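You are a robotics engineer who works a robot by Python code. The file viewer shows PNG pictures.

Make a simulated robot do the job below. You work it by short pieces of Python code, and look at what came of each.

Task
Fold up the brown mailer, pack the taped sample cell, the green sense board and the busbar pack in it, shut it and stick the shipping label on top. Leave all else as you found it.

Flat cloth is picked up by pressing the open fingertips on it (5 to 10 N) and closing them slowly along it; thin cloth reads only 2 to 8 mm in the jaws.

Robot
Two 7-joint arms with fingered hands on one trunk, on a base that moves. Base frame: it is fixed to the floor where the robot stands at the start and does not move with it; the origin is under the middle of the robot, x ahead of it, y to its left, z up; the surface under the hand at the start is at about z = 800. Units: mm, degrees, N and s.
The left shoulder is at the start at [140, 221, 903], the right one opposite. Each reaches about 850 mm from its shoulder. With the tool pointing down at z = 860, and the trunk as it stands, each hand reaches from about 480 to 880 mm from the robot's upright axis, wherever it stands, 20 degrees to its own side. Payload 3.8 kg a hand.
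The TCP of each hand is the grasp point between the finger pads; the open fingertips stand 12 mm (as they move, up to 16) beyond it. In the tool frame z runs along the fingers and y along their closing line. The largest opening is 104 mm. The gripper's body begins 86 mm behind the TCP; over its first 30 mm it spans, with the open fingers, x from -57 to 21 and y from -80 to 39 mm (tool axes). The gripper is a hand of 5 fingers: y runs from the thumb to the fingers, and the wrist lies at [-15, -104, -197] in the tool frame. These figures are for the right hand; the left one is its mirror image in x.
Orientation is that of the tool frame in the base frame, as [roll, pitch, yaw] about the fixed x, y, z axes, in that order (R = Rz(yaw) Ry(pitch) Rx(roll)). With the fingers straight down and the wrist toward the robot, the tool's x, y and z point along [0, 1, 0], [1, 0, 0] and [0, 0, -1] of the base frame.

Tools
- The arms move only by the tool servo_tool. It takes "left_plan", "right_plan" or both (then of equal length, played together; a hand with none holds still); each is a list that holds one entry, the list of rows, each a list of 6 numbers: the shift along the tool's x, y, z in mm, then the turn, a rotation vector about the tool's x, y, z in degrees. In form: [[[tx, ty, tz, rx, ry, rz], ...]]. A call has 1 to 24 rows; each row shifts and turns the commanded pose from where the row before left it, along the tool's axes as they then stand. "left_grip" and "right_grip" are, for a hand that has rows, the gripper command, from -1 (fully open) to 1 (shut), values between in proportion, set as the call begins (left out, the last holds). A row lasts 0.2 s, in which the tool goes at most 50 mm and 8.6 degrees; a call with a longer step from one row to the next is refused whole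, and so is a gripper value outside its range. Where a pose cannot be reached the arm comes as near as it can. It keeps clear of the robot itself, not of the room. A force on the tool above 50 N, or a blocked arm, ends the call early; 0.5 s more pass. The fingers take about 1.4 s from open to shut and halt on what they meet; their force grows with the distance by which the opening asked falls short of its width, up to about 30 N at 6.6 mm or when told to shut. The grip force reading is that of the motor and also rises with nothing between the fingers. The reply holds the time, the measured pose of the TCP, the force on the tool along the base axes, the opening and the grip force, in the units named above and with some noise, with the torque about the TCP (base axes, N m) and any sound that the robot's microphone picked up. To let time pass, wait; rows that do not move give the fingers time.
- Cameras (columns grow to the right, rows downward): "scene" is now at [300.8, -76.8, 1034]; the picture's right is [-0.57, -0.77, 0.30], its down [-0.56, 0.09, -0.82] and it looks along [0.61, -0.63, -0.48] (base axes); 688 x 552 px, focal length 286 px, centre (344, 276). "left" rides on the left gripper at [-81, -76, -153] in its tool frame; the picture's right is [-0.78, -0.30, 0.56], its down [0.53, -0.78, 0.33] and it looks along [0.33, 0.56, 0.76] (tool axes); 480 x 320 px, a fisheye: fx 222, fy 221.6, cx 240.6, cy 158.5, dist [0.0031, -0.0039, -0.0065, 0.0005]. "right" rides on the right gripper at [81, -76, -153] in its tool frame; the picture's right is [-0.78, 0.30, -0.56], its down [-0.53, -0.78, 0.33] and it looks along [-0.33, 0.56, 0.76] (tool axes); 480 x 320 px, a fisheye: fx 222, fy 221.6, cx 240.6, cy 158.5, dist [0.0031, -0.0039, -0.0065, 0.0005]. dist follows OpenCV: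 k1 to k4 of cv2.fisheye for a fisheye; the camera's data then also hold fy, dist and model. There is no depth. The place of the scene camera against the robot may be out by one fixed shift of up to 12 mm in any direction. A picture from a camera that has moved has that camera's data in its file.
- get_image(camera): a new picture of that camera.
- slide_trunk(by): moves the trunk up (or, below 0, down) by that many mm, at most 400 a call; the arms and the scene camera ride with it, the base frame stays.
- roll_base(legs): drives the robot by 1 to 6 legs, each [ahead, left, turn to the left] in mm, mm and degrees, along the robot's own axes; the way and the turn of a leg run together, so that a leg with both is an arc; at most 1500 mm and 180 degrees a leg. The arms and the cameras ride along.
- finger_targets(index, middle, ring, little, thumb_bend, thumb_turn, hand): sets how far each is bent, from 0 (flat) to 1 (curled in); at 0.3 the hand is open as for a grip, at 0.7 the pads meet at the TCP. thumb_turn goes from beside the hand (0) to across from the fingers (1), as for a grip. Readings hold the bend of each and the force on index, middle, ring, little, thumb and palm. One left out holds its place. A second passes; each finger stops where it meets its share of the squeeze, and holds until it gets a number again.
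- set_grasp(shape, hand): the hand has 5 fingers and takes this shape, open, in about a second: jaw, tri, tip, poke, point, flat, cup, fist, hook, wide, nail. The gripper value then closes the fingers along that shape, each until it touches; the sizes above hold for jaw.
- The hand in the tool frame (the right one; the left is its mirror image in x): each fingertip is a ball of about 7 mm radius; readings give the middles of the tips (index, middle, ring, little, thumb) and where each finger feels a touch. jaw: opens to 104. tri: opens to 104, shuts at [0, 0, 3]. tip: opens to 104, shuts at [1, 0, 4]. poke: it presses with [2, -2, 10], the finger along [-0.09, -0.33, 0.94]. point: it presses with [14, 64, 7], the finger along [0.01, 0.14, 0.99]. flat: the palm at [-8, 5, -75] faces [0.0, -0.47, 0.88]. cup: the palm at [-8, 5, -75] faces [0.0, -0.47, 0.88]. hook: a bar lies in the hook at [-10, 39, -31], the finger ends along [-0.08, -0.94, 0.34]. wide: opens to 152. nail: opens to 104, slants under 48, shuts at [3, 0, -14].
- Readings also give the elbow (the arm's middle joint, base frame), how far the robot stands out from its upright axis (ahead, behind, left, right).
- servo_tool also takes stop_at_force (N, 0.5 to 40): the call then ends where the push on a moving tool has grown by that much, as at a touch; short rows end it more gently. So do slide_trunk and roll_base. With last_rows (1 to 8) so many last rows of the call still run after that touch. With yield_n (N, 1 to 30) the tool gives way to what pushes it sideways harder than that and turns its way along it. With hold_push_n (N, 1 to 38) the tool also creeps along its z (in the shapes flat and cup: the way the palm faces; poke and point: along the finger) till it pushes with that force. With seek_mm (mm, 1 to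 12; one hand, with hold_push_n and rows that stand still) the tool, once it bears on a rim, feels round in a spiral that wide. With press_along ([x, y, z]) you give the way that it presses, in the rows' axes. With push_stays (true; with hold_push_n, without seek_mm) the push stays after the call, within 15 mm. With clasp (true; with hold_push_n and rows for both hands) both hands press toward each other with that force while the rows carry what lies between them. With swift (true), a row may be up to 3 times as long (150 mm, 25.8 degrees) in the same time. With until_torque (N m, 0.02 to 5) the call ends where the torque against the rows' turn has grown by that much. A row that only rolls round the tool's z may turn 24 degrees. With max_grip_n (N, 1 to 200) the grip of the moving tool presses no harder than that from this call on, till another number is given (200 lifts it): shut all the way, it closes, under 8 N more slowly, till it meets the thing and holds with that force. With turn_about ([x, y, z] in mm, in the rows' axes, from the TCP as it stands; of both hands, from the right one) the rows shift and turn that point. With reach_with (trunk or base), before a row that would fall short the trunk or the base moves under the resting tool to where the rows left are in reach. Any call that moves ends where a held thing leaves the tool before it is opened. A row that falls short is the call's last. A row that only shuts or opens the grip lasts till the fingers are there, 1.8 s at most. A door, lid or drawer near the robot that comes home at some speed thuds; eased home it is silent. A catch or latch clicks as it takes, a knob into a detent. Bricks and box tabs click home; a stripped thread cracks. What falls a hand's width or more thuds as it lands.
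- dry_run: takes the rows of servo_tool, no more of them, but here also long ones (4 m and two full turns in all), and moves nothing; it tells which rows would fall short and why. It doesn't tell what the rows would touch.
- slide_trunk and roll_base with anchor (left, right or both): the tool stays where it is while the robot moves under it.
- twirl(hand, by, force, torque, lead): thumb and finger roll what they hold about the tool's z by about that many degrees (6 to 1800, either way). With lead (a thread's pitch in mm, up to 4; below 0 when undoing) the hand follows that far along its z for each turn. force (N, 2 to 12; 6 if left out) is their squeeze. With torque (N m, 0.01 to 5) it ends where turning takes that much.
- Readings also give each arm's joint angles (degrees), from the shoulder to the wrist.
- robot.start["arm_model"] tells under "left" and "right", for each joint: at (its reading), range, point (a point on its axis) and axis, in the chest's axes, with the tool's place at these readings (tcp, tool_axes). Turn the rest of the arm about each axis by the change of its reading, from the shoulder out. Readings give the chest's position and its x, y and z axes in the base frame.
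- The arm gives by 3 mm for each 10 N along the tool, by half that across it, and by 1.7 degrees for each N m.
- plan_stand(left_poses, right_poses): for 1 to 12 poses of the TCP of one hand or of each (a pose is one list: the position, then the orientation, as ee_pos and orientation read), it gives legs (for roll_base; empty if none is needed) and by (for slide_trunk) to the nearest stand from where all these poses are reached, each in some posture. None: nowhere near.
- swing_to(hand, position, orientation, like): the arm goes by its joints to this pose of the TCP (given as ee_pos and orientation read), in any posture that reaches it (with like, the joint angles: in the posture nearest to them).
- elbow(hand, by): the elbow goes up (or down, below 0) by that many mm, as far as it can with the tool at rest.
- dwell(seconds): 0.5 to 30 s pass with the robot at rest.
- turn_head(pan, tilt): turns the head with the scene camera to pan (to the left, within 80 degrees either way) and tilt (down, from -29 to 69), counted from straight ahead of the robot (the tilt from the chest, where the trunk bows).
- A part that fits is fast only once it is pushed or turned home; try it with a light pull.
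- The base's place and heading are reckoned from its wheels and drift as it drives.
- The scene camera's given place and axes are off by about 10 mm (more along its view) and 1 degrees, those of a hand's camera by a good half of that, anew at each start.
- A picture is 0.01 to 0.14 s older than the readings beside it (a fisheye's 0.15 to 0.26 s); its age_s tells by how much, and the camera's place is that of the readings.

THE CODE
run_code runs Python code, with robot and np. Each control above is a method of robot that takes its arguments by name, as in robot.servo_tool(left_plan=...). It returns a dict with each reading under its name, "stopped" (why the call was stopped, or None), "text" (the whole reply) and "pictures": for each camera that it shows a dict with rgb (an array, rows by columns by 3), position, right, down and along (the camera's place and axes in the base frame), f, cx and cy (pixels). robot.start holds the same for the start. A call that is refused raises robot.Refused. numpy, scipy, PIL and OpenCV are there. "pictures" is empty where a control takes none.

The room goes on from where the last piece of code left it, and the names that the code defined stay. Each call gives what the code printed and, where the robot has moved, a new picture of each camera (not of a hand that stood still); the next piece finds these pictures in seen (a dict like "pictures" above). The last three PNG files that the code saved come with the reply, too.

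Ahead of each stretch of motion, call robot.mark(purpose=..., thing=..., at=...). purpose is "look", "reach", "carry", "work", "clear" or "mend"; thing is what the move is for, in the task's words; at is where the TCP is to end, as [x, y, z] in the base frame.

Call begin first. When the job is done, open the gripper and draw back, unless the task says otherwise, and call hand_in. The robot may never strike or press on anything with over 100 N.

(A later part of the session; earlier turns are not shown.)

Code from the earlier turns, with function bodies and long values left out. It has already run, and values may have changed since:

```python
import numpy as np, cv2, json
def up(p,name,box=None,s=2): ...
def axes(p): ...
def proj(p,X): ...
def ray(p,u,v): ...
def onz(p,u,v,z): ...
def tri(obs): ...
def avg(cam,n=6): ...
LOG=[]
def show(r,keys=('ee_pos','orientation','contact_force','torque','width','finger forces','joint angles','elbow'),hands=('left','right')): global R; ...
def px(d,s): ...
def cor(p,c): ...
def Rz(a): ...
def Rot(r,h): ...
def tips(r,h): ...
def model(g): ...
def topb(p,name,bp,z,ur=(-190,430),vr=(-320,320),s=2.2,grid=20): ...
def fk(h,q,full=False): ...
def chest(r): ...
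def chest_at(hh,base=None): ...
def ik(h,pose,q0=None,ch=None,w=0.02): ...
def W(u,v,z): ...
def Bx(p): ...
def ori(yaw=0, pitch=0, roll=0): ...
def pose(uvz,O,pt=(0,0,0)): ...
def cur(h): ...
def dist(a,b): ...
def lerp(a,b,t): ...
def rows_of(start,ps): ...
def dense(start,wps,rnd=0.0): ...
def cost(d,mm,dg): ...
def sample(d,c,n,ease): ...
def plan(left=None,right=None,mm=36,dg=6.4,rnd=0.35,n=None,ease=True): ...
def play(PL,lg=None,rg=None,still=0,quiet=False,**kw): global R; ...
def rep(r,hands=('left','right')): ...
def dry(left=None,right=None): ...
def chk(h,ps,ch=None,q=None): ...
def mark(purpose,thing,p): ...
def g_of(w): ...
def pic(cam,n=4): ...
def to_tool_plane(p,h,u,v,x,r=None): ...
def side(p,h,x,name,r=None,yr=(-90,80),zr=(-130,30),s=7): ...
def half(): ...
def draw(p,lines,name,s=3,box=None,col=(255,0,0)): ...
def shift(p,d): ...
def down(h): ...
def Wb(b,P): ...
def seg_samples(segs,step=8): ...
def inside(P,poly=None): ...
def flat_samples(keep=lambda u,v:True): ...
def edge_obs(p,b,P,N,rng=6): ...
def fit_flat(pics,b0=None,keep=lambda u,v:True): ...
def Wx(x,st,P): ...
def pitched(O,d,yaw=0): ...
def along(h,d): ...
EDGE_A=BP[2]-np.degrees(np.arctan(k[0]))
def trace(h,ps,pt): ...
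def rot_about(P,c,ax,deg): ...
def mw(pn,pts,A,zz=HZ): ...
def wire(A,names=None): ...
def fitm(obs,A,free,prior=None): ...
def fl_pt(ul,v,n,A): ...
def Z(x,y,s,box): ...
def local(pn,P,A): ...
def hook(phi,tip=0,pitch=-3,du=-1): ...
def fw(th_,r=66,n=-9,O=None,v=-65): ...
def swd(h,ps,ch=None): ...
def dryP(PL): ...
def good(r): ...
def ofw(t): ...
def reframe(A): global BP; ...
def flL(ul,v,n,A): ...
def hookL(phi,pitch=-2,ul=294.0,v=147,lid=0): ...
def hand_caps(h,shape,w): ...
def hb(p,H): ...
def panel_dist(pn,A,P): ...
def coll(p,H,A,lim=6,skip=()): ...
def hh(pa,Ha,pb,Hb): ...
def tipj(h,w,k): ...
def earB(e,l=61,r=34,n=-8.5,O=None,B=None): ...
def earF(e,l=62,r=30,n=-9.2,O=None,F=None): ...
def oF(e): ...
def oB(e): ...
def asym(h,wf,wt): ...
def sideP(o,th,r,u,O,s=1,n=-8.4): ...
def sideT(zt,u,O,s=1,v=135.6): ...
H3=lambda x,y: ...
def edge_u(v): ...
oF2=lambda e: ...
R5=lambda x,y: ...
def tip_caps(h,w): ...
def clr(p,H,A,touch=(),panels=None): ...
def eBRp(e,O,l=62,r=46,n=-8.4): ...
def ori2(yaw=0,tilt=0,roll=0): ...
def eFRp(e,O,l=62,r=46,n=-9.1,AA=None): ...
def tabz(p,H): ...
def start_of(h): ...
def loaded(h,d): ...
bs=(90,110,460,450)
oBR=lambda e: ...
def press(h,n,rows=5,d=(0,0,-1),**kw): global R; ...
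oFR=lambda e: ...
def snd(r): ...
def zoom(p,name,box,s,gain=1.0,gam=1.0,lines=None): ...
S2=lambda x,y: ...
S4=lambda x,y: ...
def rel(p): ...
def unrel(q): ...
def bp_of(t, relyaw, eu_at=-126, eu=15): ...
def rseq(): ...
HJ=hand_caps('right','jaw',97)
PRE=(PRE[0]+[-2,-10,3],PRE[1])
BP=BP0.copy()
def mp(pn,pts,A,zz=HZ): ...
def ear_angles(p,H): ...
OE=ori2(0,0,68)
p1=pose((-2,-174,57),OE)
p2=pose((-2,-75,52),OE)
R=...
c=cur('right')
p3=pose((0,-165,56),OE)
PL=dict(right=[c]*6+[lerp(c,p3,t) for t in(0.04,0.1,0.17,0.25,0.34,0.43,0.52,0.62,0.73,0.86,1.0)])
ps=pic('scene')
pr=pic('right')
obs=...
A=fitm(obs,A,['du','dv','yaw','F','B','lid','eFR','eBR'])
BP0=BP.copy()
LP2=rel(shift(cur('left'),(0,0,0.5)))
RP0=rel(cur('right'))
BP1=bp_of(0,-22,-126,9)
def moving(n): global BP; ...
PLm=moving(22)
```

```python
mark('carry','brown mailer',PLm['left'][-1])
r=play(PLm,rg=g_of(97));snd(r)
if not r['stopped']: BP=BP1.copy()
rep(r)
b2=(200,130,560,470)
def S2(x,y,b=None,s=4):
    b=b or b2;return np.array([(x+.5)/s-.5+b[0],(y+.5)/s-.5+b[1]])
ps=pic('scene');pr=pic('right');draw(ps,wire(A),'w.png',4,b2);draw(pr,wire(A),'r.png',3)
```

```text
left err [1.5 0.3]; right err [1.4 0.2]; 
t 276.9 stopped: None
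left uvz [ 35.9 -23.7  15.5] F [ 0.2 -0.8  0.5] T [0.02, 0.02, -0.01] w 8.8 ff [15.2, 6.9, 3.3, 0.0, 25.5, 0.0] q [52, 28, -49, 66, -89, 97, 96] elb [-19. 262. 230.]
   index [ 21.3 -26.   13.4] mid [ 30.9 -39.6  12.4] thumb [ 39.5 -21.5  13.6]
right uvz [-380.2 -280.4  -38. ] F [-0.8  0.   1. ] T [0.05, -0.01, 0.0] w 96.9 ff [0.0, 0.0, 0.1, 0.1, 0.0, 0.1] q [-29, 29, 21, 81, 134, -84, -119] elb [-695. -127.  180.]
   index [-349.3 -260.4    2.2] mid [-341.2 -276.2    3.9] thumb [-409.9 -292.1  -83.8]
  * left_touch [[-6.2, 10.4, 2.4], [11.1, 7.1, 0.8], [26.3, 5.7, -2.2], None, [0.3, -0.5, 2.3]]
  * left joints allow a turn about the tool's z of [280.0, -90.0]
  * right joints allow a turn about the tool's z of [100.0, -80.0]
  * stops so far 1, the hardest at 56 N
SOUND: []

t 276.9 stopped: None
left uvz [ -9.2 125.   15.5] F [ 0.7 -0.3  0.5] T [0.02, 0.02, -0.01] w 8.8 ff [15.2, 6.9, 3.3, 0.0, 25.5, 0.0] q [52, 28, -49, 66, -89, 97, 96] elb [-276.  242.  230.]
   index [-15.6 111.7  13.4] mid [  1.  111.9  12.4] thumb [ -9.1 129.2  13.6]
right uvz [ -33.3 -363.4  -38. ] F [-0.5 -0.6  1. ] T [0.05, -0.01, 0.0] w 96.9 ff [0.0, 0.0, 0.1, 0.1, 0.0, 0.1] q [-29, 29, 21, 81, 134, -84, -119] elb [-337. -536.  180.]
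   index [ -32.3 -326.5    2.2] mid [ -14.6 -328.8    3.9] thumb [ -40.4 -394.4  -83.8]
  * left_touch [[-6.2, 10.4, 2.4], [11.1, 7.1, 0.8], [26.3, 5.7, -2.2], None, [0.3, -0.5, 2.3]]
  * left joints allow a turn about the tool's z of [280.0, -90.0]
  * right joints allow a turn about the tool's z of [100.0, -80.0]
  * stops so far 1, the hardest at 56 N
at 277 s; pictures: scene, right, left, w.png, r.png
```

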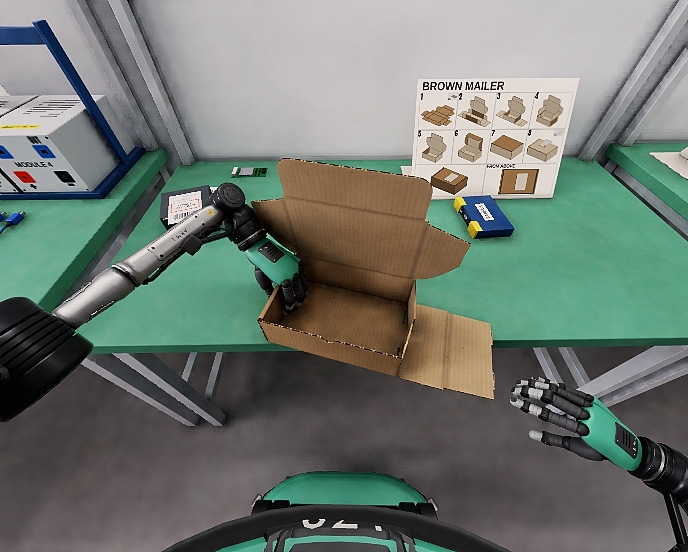

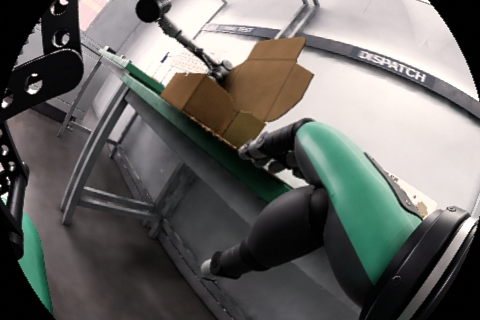

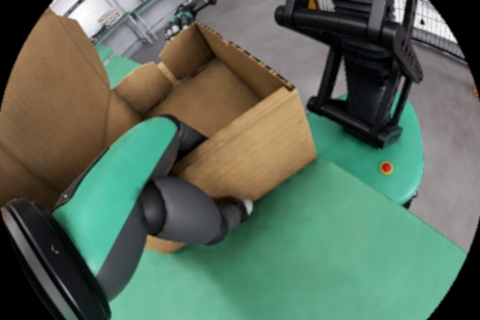

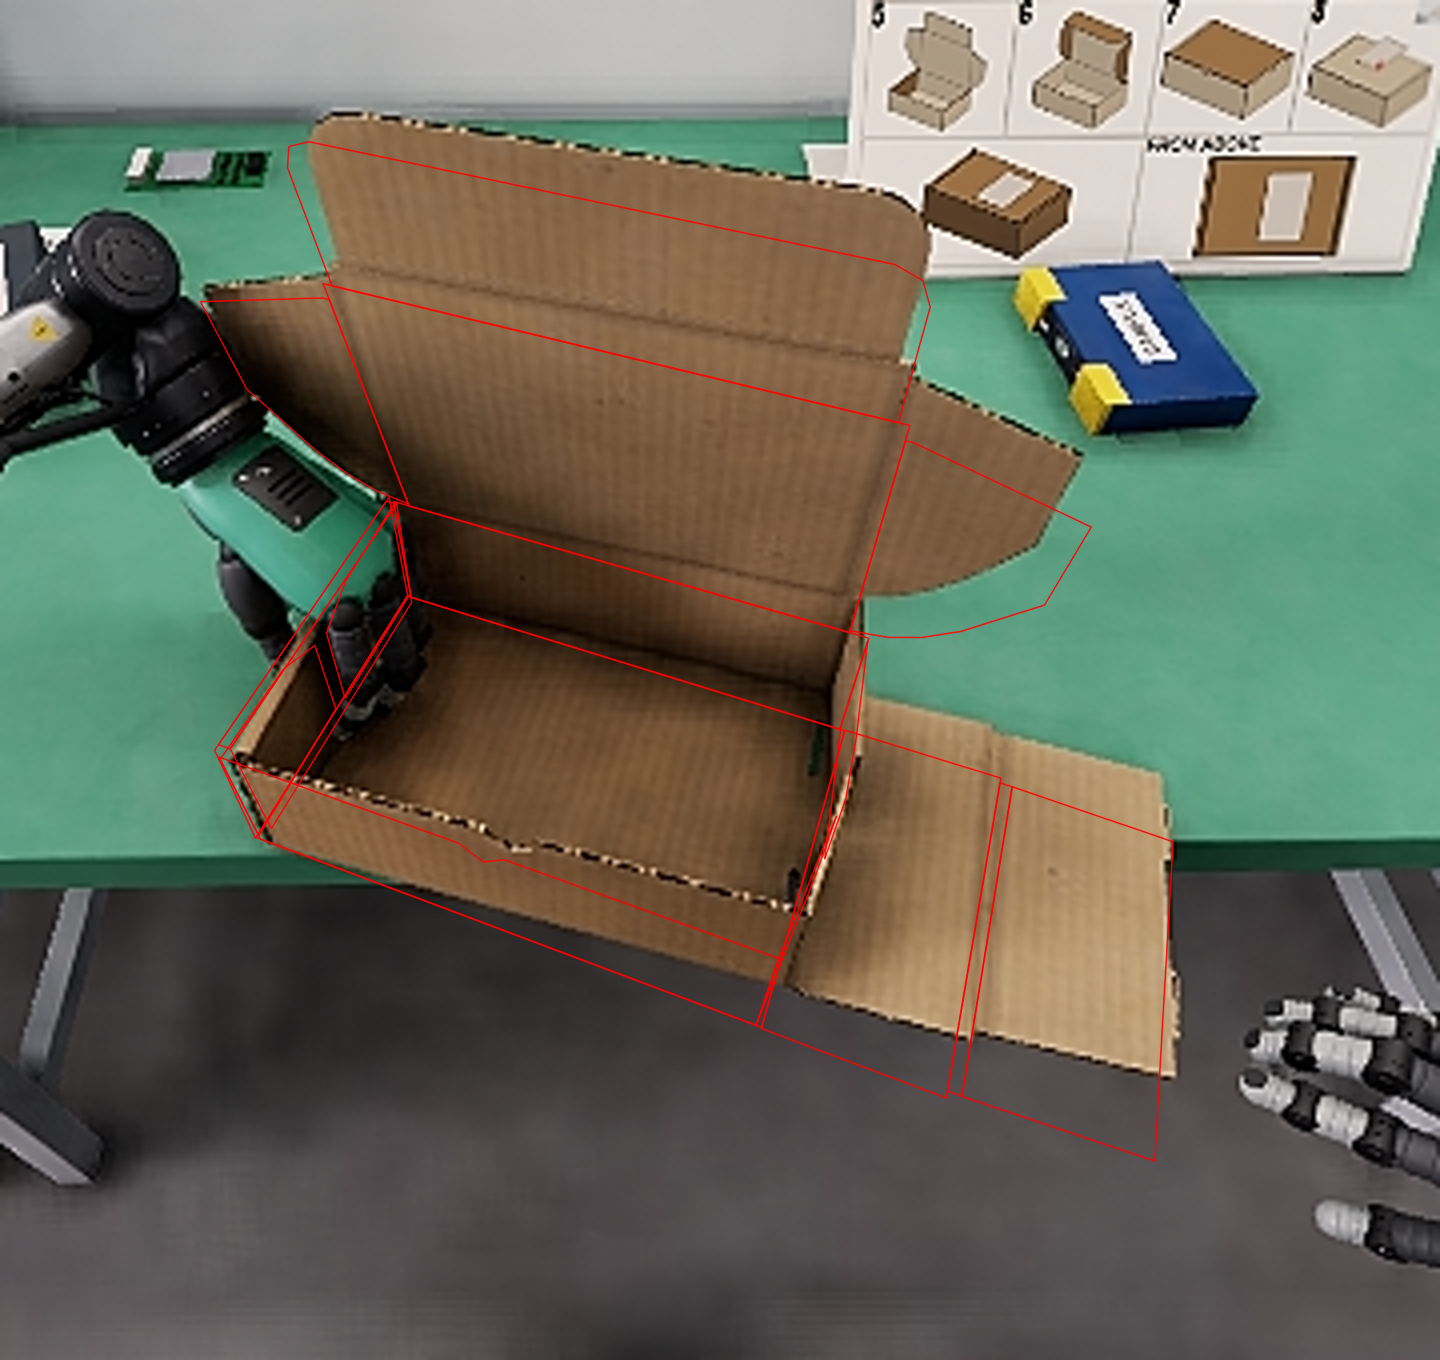

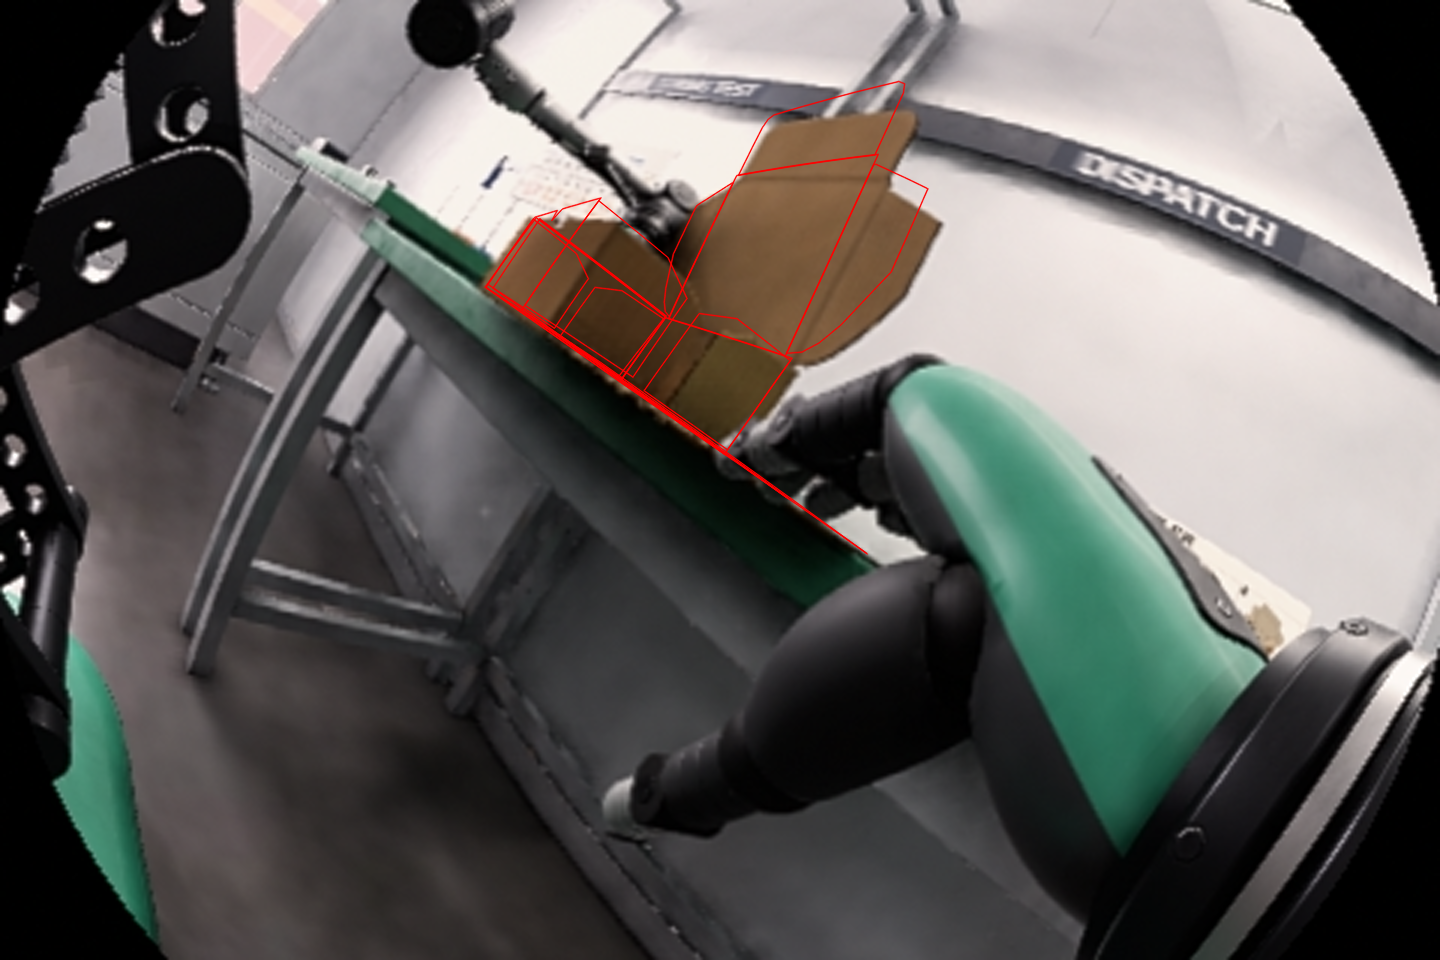

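```python
pl=pic('left')
obs=[(ps,'F',(-160,124),S2(237,763)),(ps,'F',(-81.5,124),S2(272,843)),(ps,'F',(-160,-124),S2(806,913)),(ps,'F',(-81.5,-124),S2(781,982)),
(ps,'B',(160,-124),S2(860,599)),(ps,'B',(81.5,-124),S2(833,692)),(ps,'lid',(322,115),S2(329,262)),(ps,'lid',(322,-115),S2(913,362)),
(ps,'flR',(290,-185),S2(1082,456)),(ps,'iR',(-76,-288.5),S2(1175,1075)),(ps,'iR',(76,-288.5),S2(1161,773)),(ps,'oR',(-82,-206),S2(962,1036)),(ps,'oR',(82,-206),S2(992,724)),
(pr,'flR',(290,-185),H3(941,223)),(pr,'B',(160,-124),H3(800,368))]
A=fitm(obs,A,['du','dv','yaw','F','B','lid']);reframe(A);print(BP,BP[2]-EDGE_A,[ (v,round(edge_u(v))) for v in(126,0,-126,-206,-269,-300)]);rep(R)
draw(ps,wire(A),'w.png',4,b2);draw(pl,wire(A),'l.png',3)
for u0,y0 in[(-35,76),(-42,76),(-48,76),(-42,70)]:
    p=sideP(0,0,57,u0,ori(y0,52),s=-1,n=-26);print(u0,y0,coll(p,HJ,A,20))
```

```text
{'du': 11.4, 'dv': 0.6, 'yaw': 5.0, 'F': 87.7, 'B': 93.7, 'lid': 3.7} res [-1.0, -0.3, 0.4, -0.3, 0.5, 0.0, 0.4, -0.0, -0.1, 1.7, 0.1, -0.1, -1.3, -0.3, -0.7, 0.2, 0.1, 0.1, -0.8, 0.2, -0.6, 0.4, 2.2, -0.3, -0.2, 0.7, 3.3, 0.1, 0.7, 0.9]
[ 245.5  -486.33  -24.83] -16.96470870661275 [(126, -90), (0, -52), (-126, -13), (-206, 11), (-269, 30), (-300, 40)]

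t 276.9 stopped: None
left uvz [ -9.7 125.7  15.5] F [ 0.7 -0.3  0.5] T [0.02, 0.02, -0.01] w 8.8 ff [15.2, 6.9, 3.3, 0.0, 25.5, 0.0] q [52, 28, -49, 66, -89, 97, 96] elb [-265.  265.  230.]
   index [-17.2 113.   13.4] mid [ -0.6 111.7  12.4] thumb [ -9.1 129.9  13.6]
right uvz [ -76.5 -358.6  -38. ] F [-0.5 -0.6  1. ] T [0.05, -0.01, 0.0] w 96.9 ff [0.0, 0.0, 0.1, 0.1, 0.0, 0.1] q [-29, 29, 21, 81, 134, -84, -119] elb [-395. -504.  180.]
   index [ -72.2 -322.     2.2] mid [ -54.9 -325.8    3.9] thumb [ -86.3 -388.9  -83.8]
  * left_touch [[-6.2, 10.4, 2.4], [11.1, 7.1, 0.8], [26.3, 5.7, -2.2], None, [0.3, -0.5, 2.3]]
  * left joints allow a turn about the tool's z of [280.0, -90.0]
  * right joints allow a turn about the tool's z of [100.0, -80.0]
  * stops so far 1, the hardest at 56 N
-35 76 iR-index:3 iR-indexT:9 iR-little:9 iR-littleT:7 iR-middle:5 iR-middleT:9 iR-ring:5 iR-ringT:7
-42 76 iR-index:3 iR-indexT:9 iR-little:9 iR-littleT:7 iR-middle:5 iR-middleT:9 iR-ring:5 iR-ringT:7
-48 76 iR-index:3 iR-indexT:9 iR-little:9 iR-littleT:7 iR-middle:5 iR-middleT:9 iR-ring:5 iR-ringT:7
-42 70 iR-index:3 iR-indexT:9 iR-little:13 iR-littleT:9 iR-middle:5 iR-middleT:9 iR-ring:6 iR-ringT:7
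at 277 s; pictures: w.png, l.png
```

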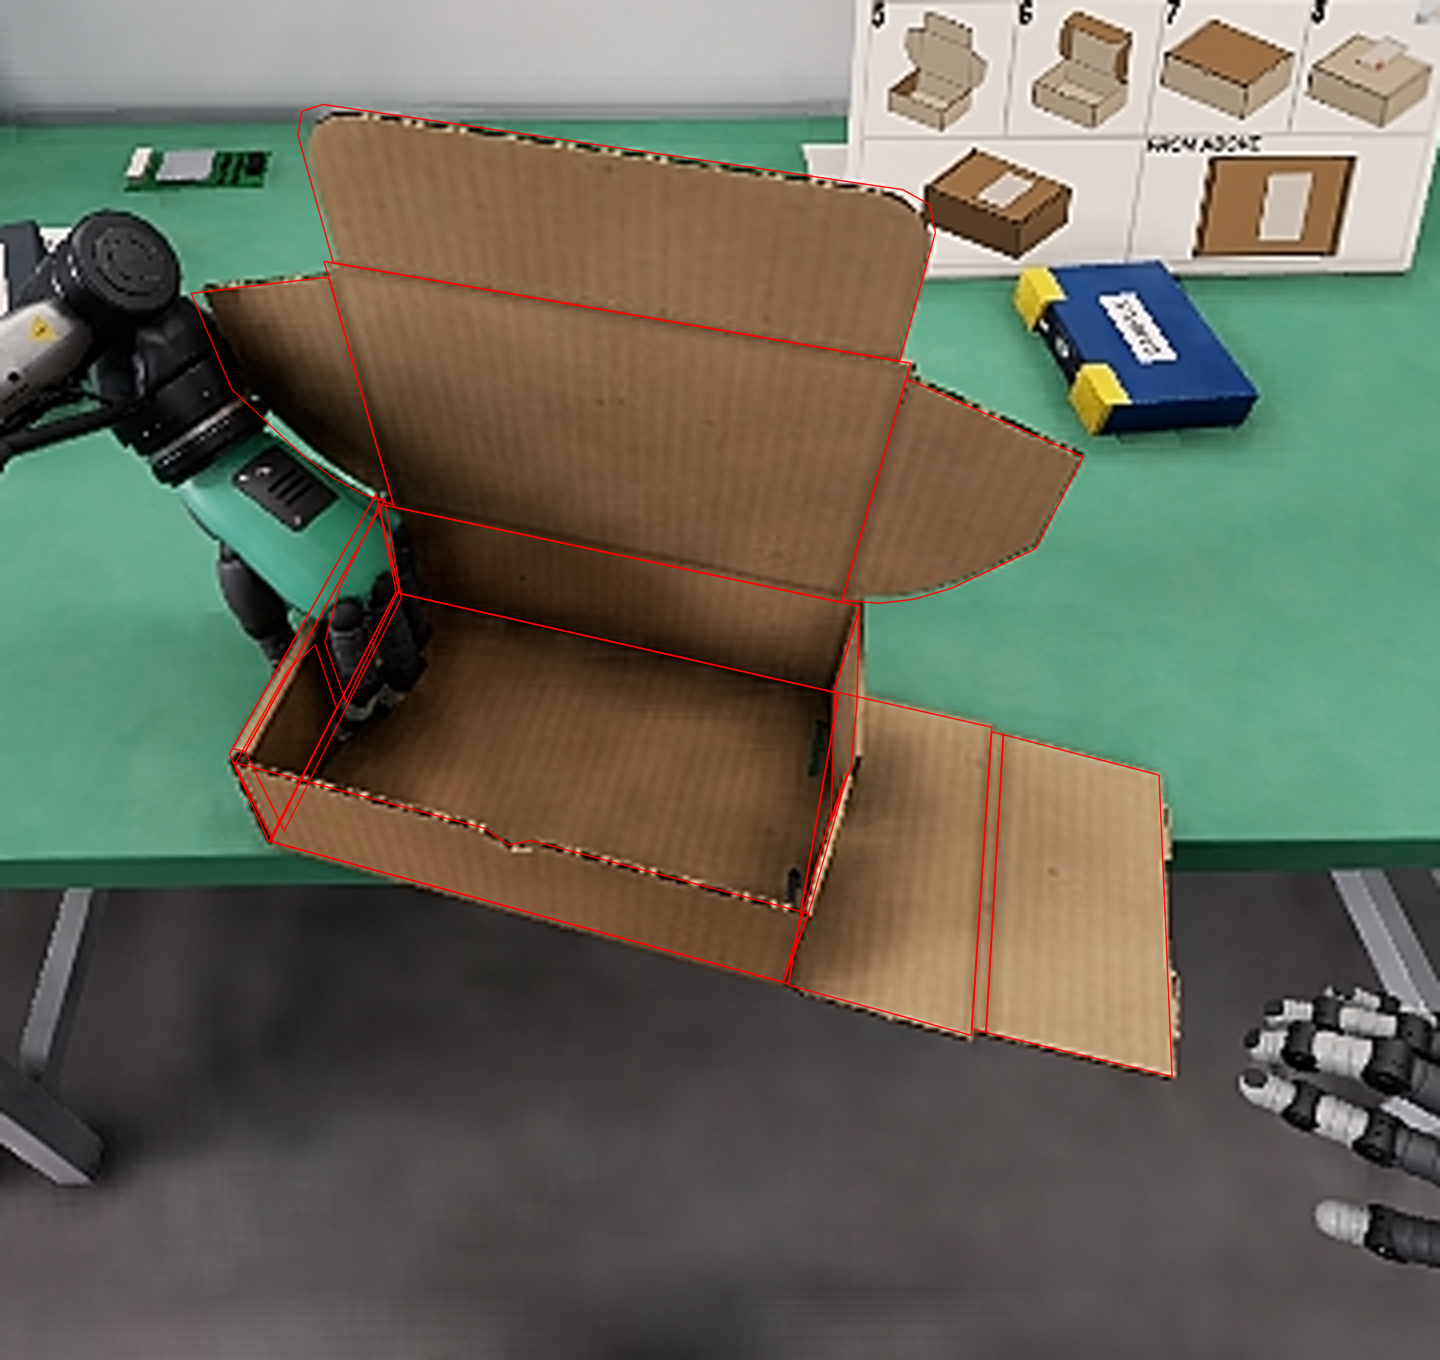

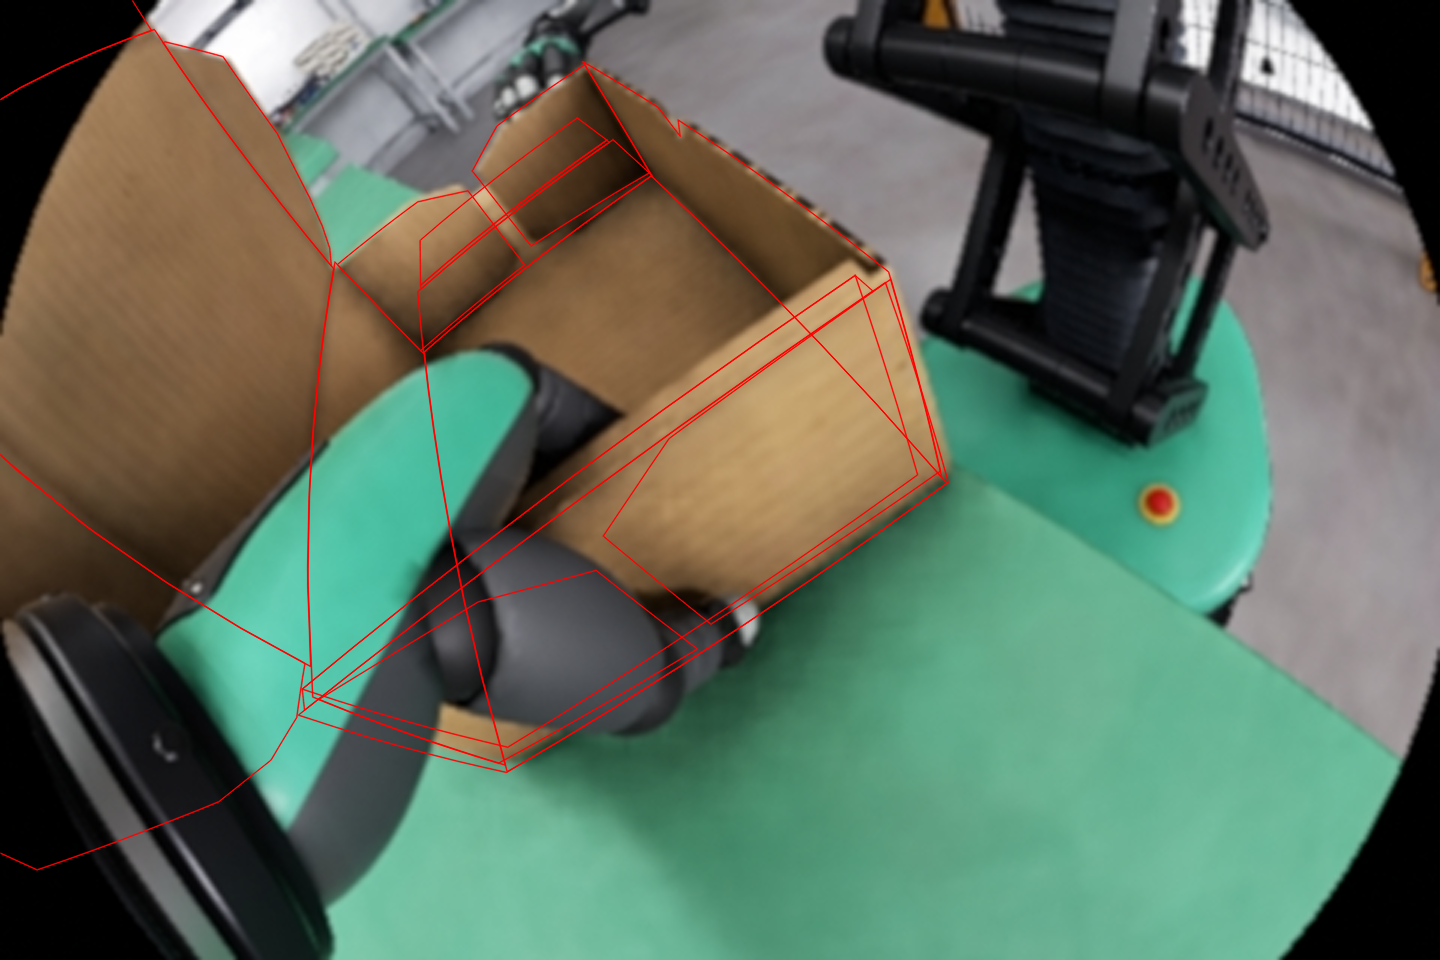

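```python
U0=-26
seqR=[(0,0,57,U0-3,77,52,-26),(10,8,57,U0-2,79,52,-20),(25,12,57,U0-1,82,52,-14),(45,12,58,U0,85,50,-8.4),(68,12,59,U0,88,50,-8.4),(90,12,60,U0,90,50,-8.4)]
PS=[sideP(o,th,r_,u,ori(yaw,pit),s=-1,n=n) for o,th,r_,u,yaw,pit,n in seqR]
HA=asym('right',97,14)
for p,s_ in zip(PS,seqR): print(Bx(p[0]).round(),coll(p,HA,dict(A,oR=s_[0],aR=s_[1]/2,iR=s_[1]/2),14,skip=('iR',)))
via=shift(PS[0],(-10,-26,-1))
PL=plan(right=[via]+PS,mm=19,dg=4,rnd=0.3)
for p in PL['right'][:7]: print(Bx(p[0]).round(),coll(p,HA,A,12))
if dryP(PL):
    mark('work','brown mailer',PS[-1])
    r=press('left',14,rows=4)
    if not r['stopped']:
        R=robot.finger_targets(thumb_bend=0.67,hand='right');LOG.append(R)
        PL=plan(right=[via]+PS,mm=19,dg=4,rnd=0.3)
        r=play(PL);rep(r,['left']);snd(r)
        ps=pic('scene');pl=pic('left');B=dict(A,oR=90,aR=6,iR=6,eFR=90,eBR=90);draw(ps,wire(B),'w.png',4,b2);draw(pl,wire(B),'l.png',3)
```

```text
[ -37. -305.  -66.] 
[ -35. -307.  -26.] 
[ -32. -294.   20.] 
[ -29. -263.   66.] 
[ -27. -215.   98.] 
[ -26. -160.  107.] 
[ -69. -351.  -46.] 
[ -61. -344.  -53.] 
[ -52. -335.  -62.] 
[ -44. -322.  -66.] iR-index:11 iR-indexT:12
[ -38. -307.  -62.] iR-index:1 iR-indexT:5 iR-little:10 iR-littleT:4 iR-middle:2 iR-middleT:5 iR-ring:3 iR-ringT:4
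[ -36. -306.  -42.] iR-index:-3 iR-indexT:-8 iR-littleT:2 iR-middle:-3 iR-middleT:-8 iR-ring:0 iR-ringT:-8
[ -35. -305.  -21.] iR-indexT:11 iR-middleT:11
18 rows; every row is in reach
right shoulder-wrist 400 538; 

t 278.1 stopped: None
left uvz [ -9.9 126.1  14.8] F [-0.8  2.2 12.7] T [-0.08, -0.04, 0.04] w 8.9 ff [15.7, 7.1, 3.4, 0.0, 28.5, 0.0] q [52, 27, -49, 65, -89, 97, 95] elb [-265.  265.  230.]
   index [-17.4 113.5  12.7] mid [ -0.8 112.2  11.7] thumb [ -9.3 130.4  12.9]
  * left_mean force [-0.84, 2.13, 11.91]
  * left_still pressing with 14
  * left_touch [[-5.3, 9.9, 3.1], [11.0, 7.4, 1.0], [26.7, 4.9, -1.4], None, [0.2, 1.0, 1.8]]
  * right_mean force [0.23, -0.04, -0.12]
  * left joints allow a turn about the tool's z of [280.0, -90.0]
  * stops so far 1, the hardest at 56 N
right err [2.  0.1]; 
t 283.8 stopped: None
right uvz [ -25.4 -158.2  108. ] F [-0.6 -1.4 -0.4] T [-0.02, 0.02, 0.0] w 51.1 ff [0.0, 1.3, 0.0, 0.0, 0.0, 0.0] q [-12, 38, 2, 111, 122, -63, -87] elb [-312. -508.  170.]
   index [ -32.1 -120.5  146.9] mid [ -14.5 -120.4  147.7] thumb [ -30.2 -163.1   96.2]
  * left_still pressing with 14
  * left_touch [[-6.3, 8.8, 2.7], [11.3, 6.0, 3.1], [29.1, 5.0, 1.6], None, [1.2, -2.0, 2.9]]
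  * right_touch [None, [-7.5, 56.4, 12.6], None, None, None]
  * right joints allow a turn about the tool's z of [80.0, -130.0]
  * the left wrist leant on something, up to 8 N 
  * stops so far 1, the hardest at 56 N

t 283.8 stopped: None
left uvz [ -9.7 127.1  14.2] F [-1.6  4.7 12.8] T [-0.17, -0.04, 0.02] w 9.3 ff [14.3, 9.0, 6.9, 0.1, 28.0, 0.0] q [52, 27, -49, 65, -89, 96, 95] elb [-265.  266.  231.]
   index [-17.6 115.9  13. ] mid [ -0.4 114.2  12.4] thumb [ -9.  133.2  11.6]
  * left_still pressing with 14
  * left_touch [[-6.3, 8.8, 2.7], [11.3, 6.0, 3.1], [29.1, 5.0, 1.6], None, [1.2, -2.0, 2.9]]
  * right_touch [None, [-7.5, 56.4, 12.6], None, None, None]
  * right joints allow a turn about the tool's z of [80.0, -130.0]
  * the left wrist leant on something, up to 8 N 
  * stops so far 1, the hardest at 56 N
SOUND: []
at 284 s; pictures: scene, right, w.png, l.png
```

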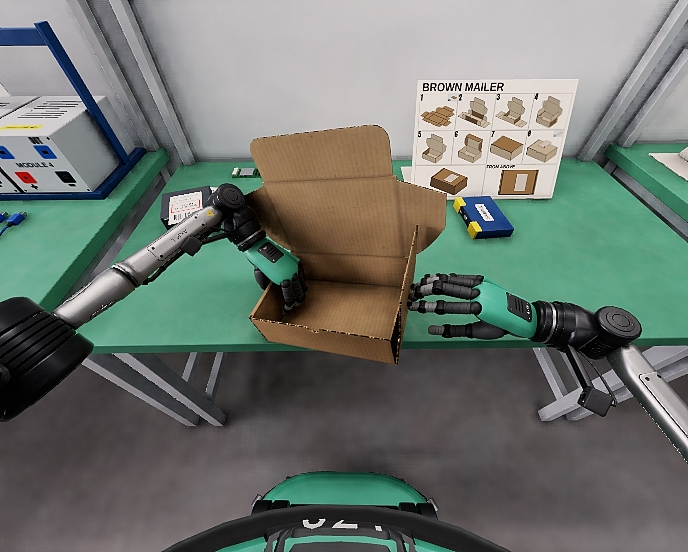

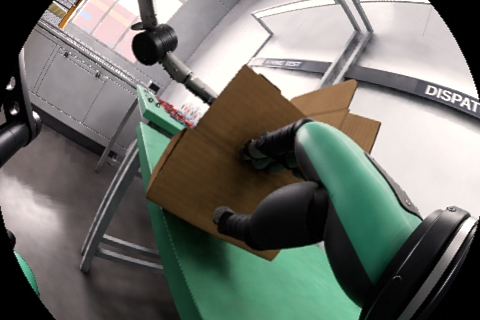

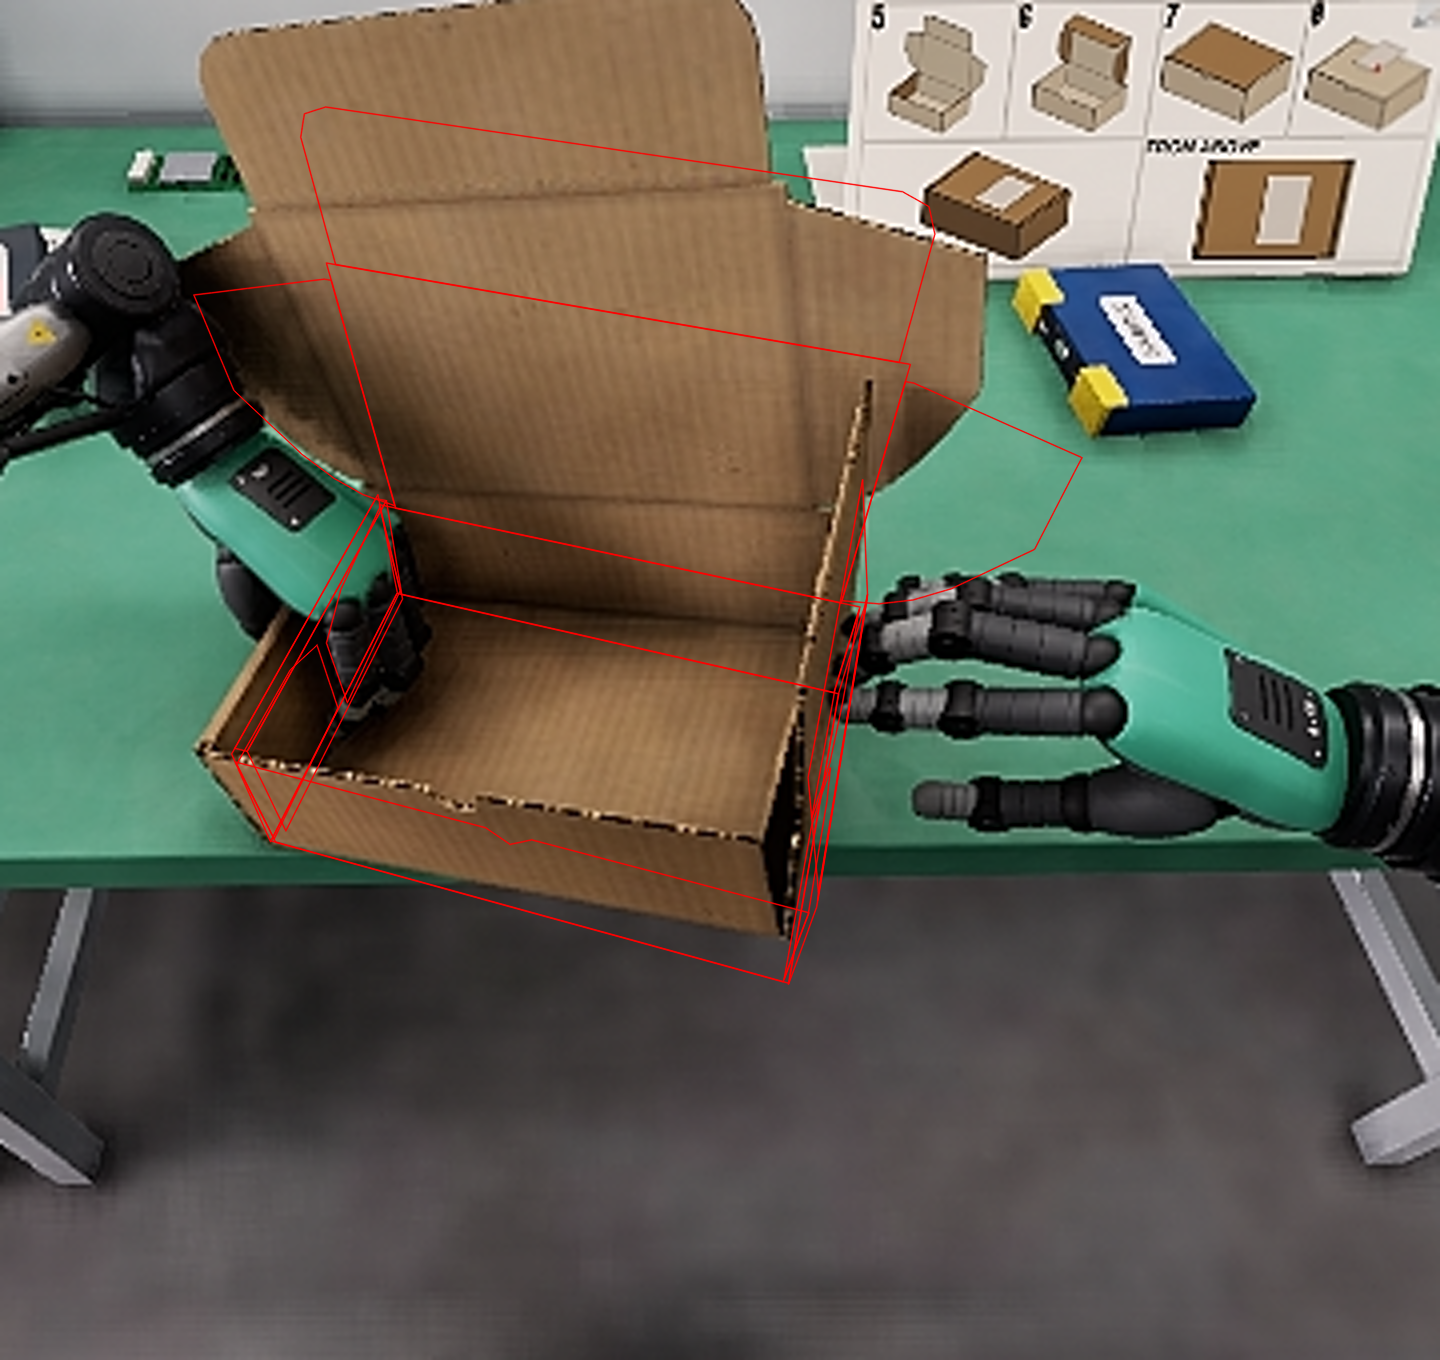

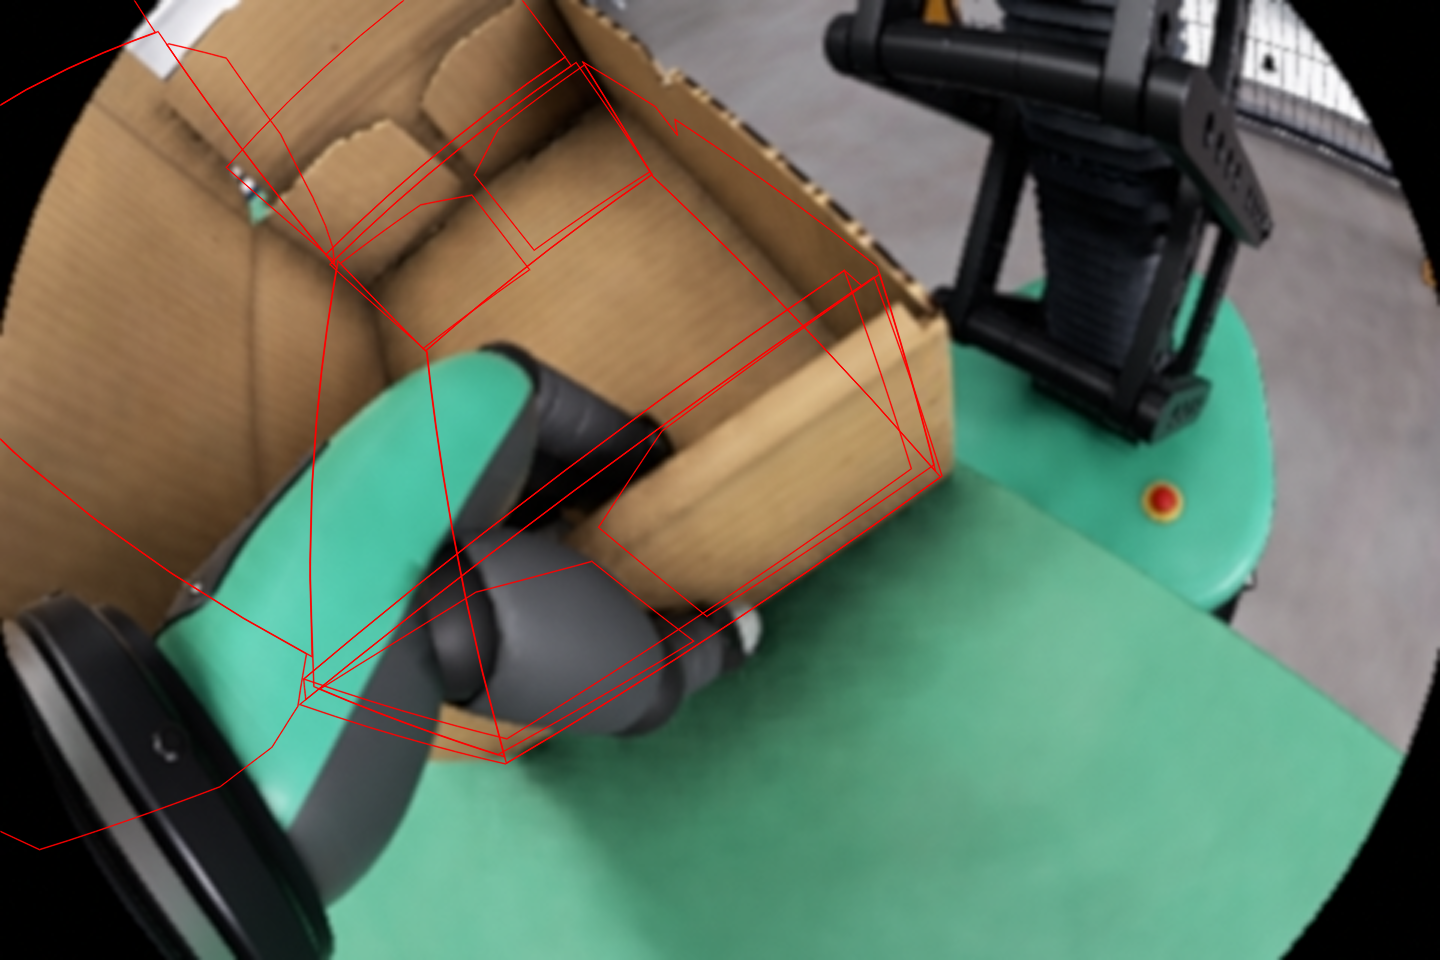

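```python
pr=pic('right')
obs=[(ps,'F',(-160,124),S2(203,754)),(ps,'F',(-81.5,124),S2(274,840)),(ps,'F',(-160,-124),S2(761,843)),(ps,'F',(-81.5,-124),S2(782,934)),
(ps,'B',(160,-124),S2(832,510)),(ps,'lid',(322,115),S2(250,210)),(ps,'lid',(322,-115),S2(785,183)),
(ps,'flR',(290,-185),S2(986,257)),(ps,'iR',(76,-288.5),S2(870,380)),
(pl,'oL',(-82,126.5),H3(953,468)),(pl,'F',(-160,124),H3(935,305)),(pl,'B',(160,-124),H3(255,222)),(pl,'B',(81.5,-124),H3(372,285)),(pl,'F',(-81.5,-124),H3(618,95)),(pl,'F',(-150,0),H3(668,80)),
(pr,'oR',(-82,-126.5),H3(438,590)),(pr,'oR',(82,-126.5),H3(812,783)),(pr,'iR',(-76,-288.5),H3(745,192))]
B=fitm(obs,dict(A,oR=80,aR=3,iR=3,eFR=90,eBR=90),['du','dv','yaw','F','B','lid','rollu','pitv','oR','iR'])
draw(ps,wire(B),'w.png',4,b2);draw(pr,wire(B),'r.png',3)
HL9=hand_caps('left','jaw',9)
print(coll(cur('left'),HL9,B,8))
```

```text
{'du': -4.8, 'dv': -0.9, 'yaw': -0.8, 'F': 87.8, 'B': 85.5, 'lid': 5.5, 'rollu': 12.6, 'pitv': 1.0, 'oR': 83.4, 'iR': -2.2} res [-1.6, 0.1, -0.8, 1.2, 0.6, -0.7, 0.3, 0.7, 0.9, 0.7, -0.9, 0.0, 0.1, -0.2, 1.1, -0.3, 0.3, -0.1, -1.1, 0.1, 1.1, 0.8, -0.3, 0.0, -1.0, 2.2, -2.0, -0.3, -1.1, -0.7, -0.6, -0.3, -0.7, 1.7, -0.7, 0.0]
base-indexT:0 base-littleT:8 base-middle:5 base-middleT:-4 base-ring:6 base-ringT:-3 base-thumbT:7 eFL-indexT:1 eFL-middleT:4 eFL-thumbT:4 eBL-middleT:4 eBL-ringT:5 eBL-thenar:4 flL-wrist:-9 oL-indexT:3 oL-middleT:5 oL-ringT:8 oL-thenar:-3 oL-thumbT:2 aL-palm:7 aL-thenar:-3 iL-index:7 iL-indexT:-3 iL-littleT:6 iL-middleT:-1 iL-palm:7 iL-ringT:2 iL-thenar:2 iL-thumbT:8 table-middleT:1
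at 284 s; pictures: w.png, r.png
```

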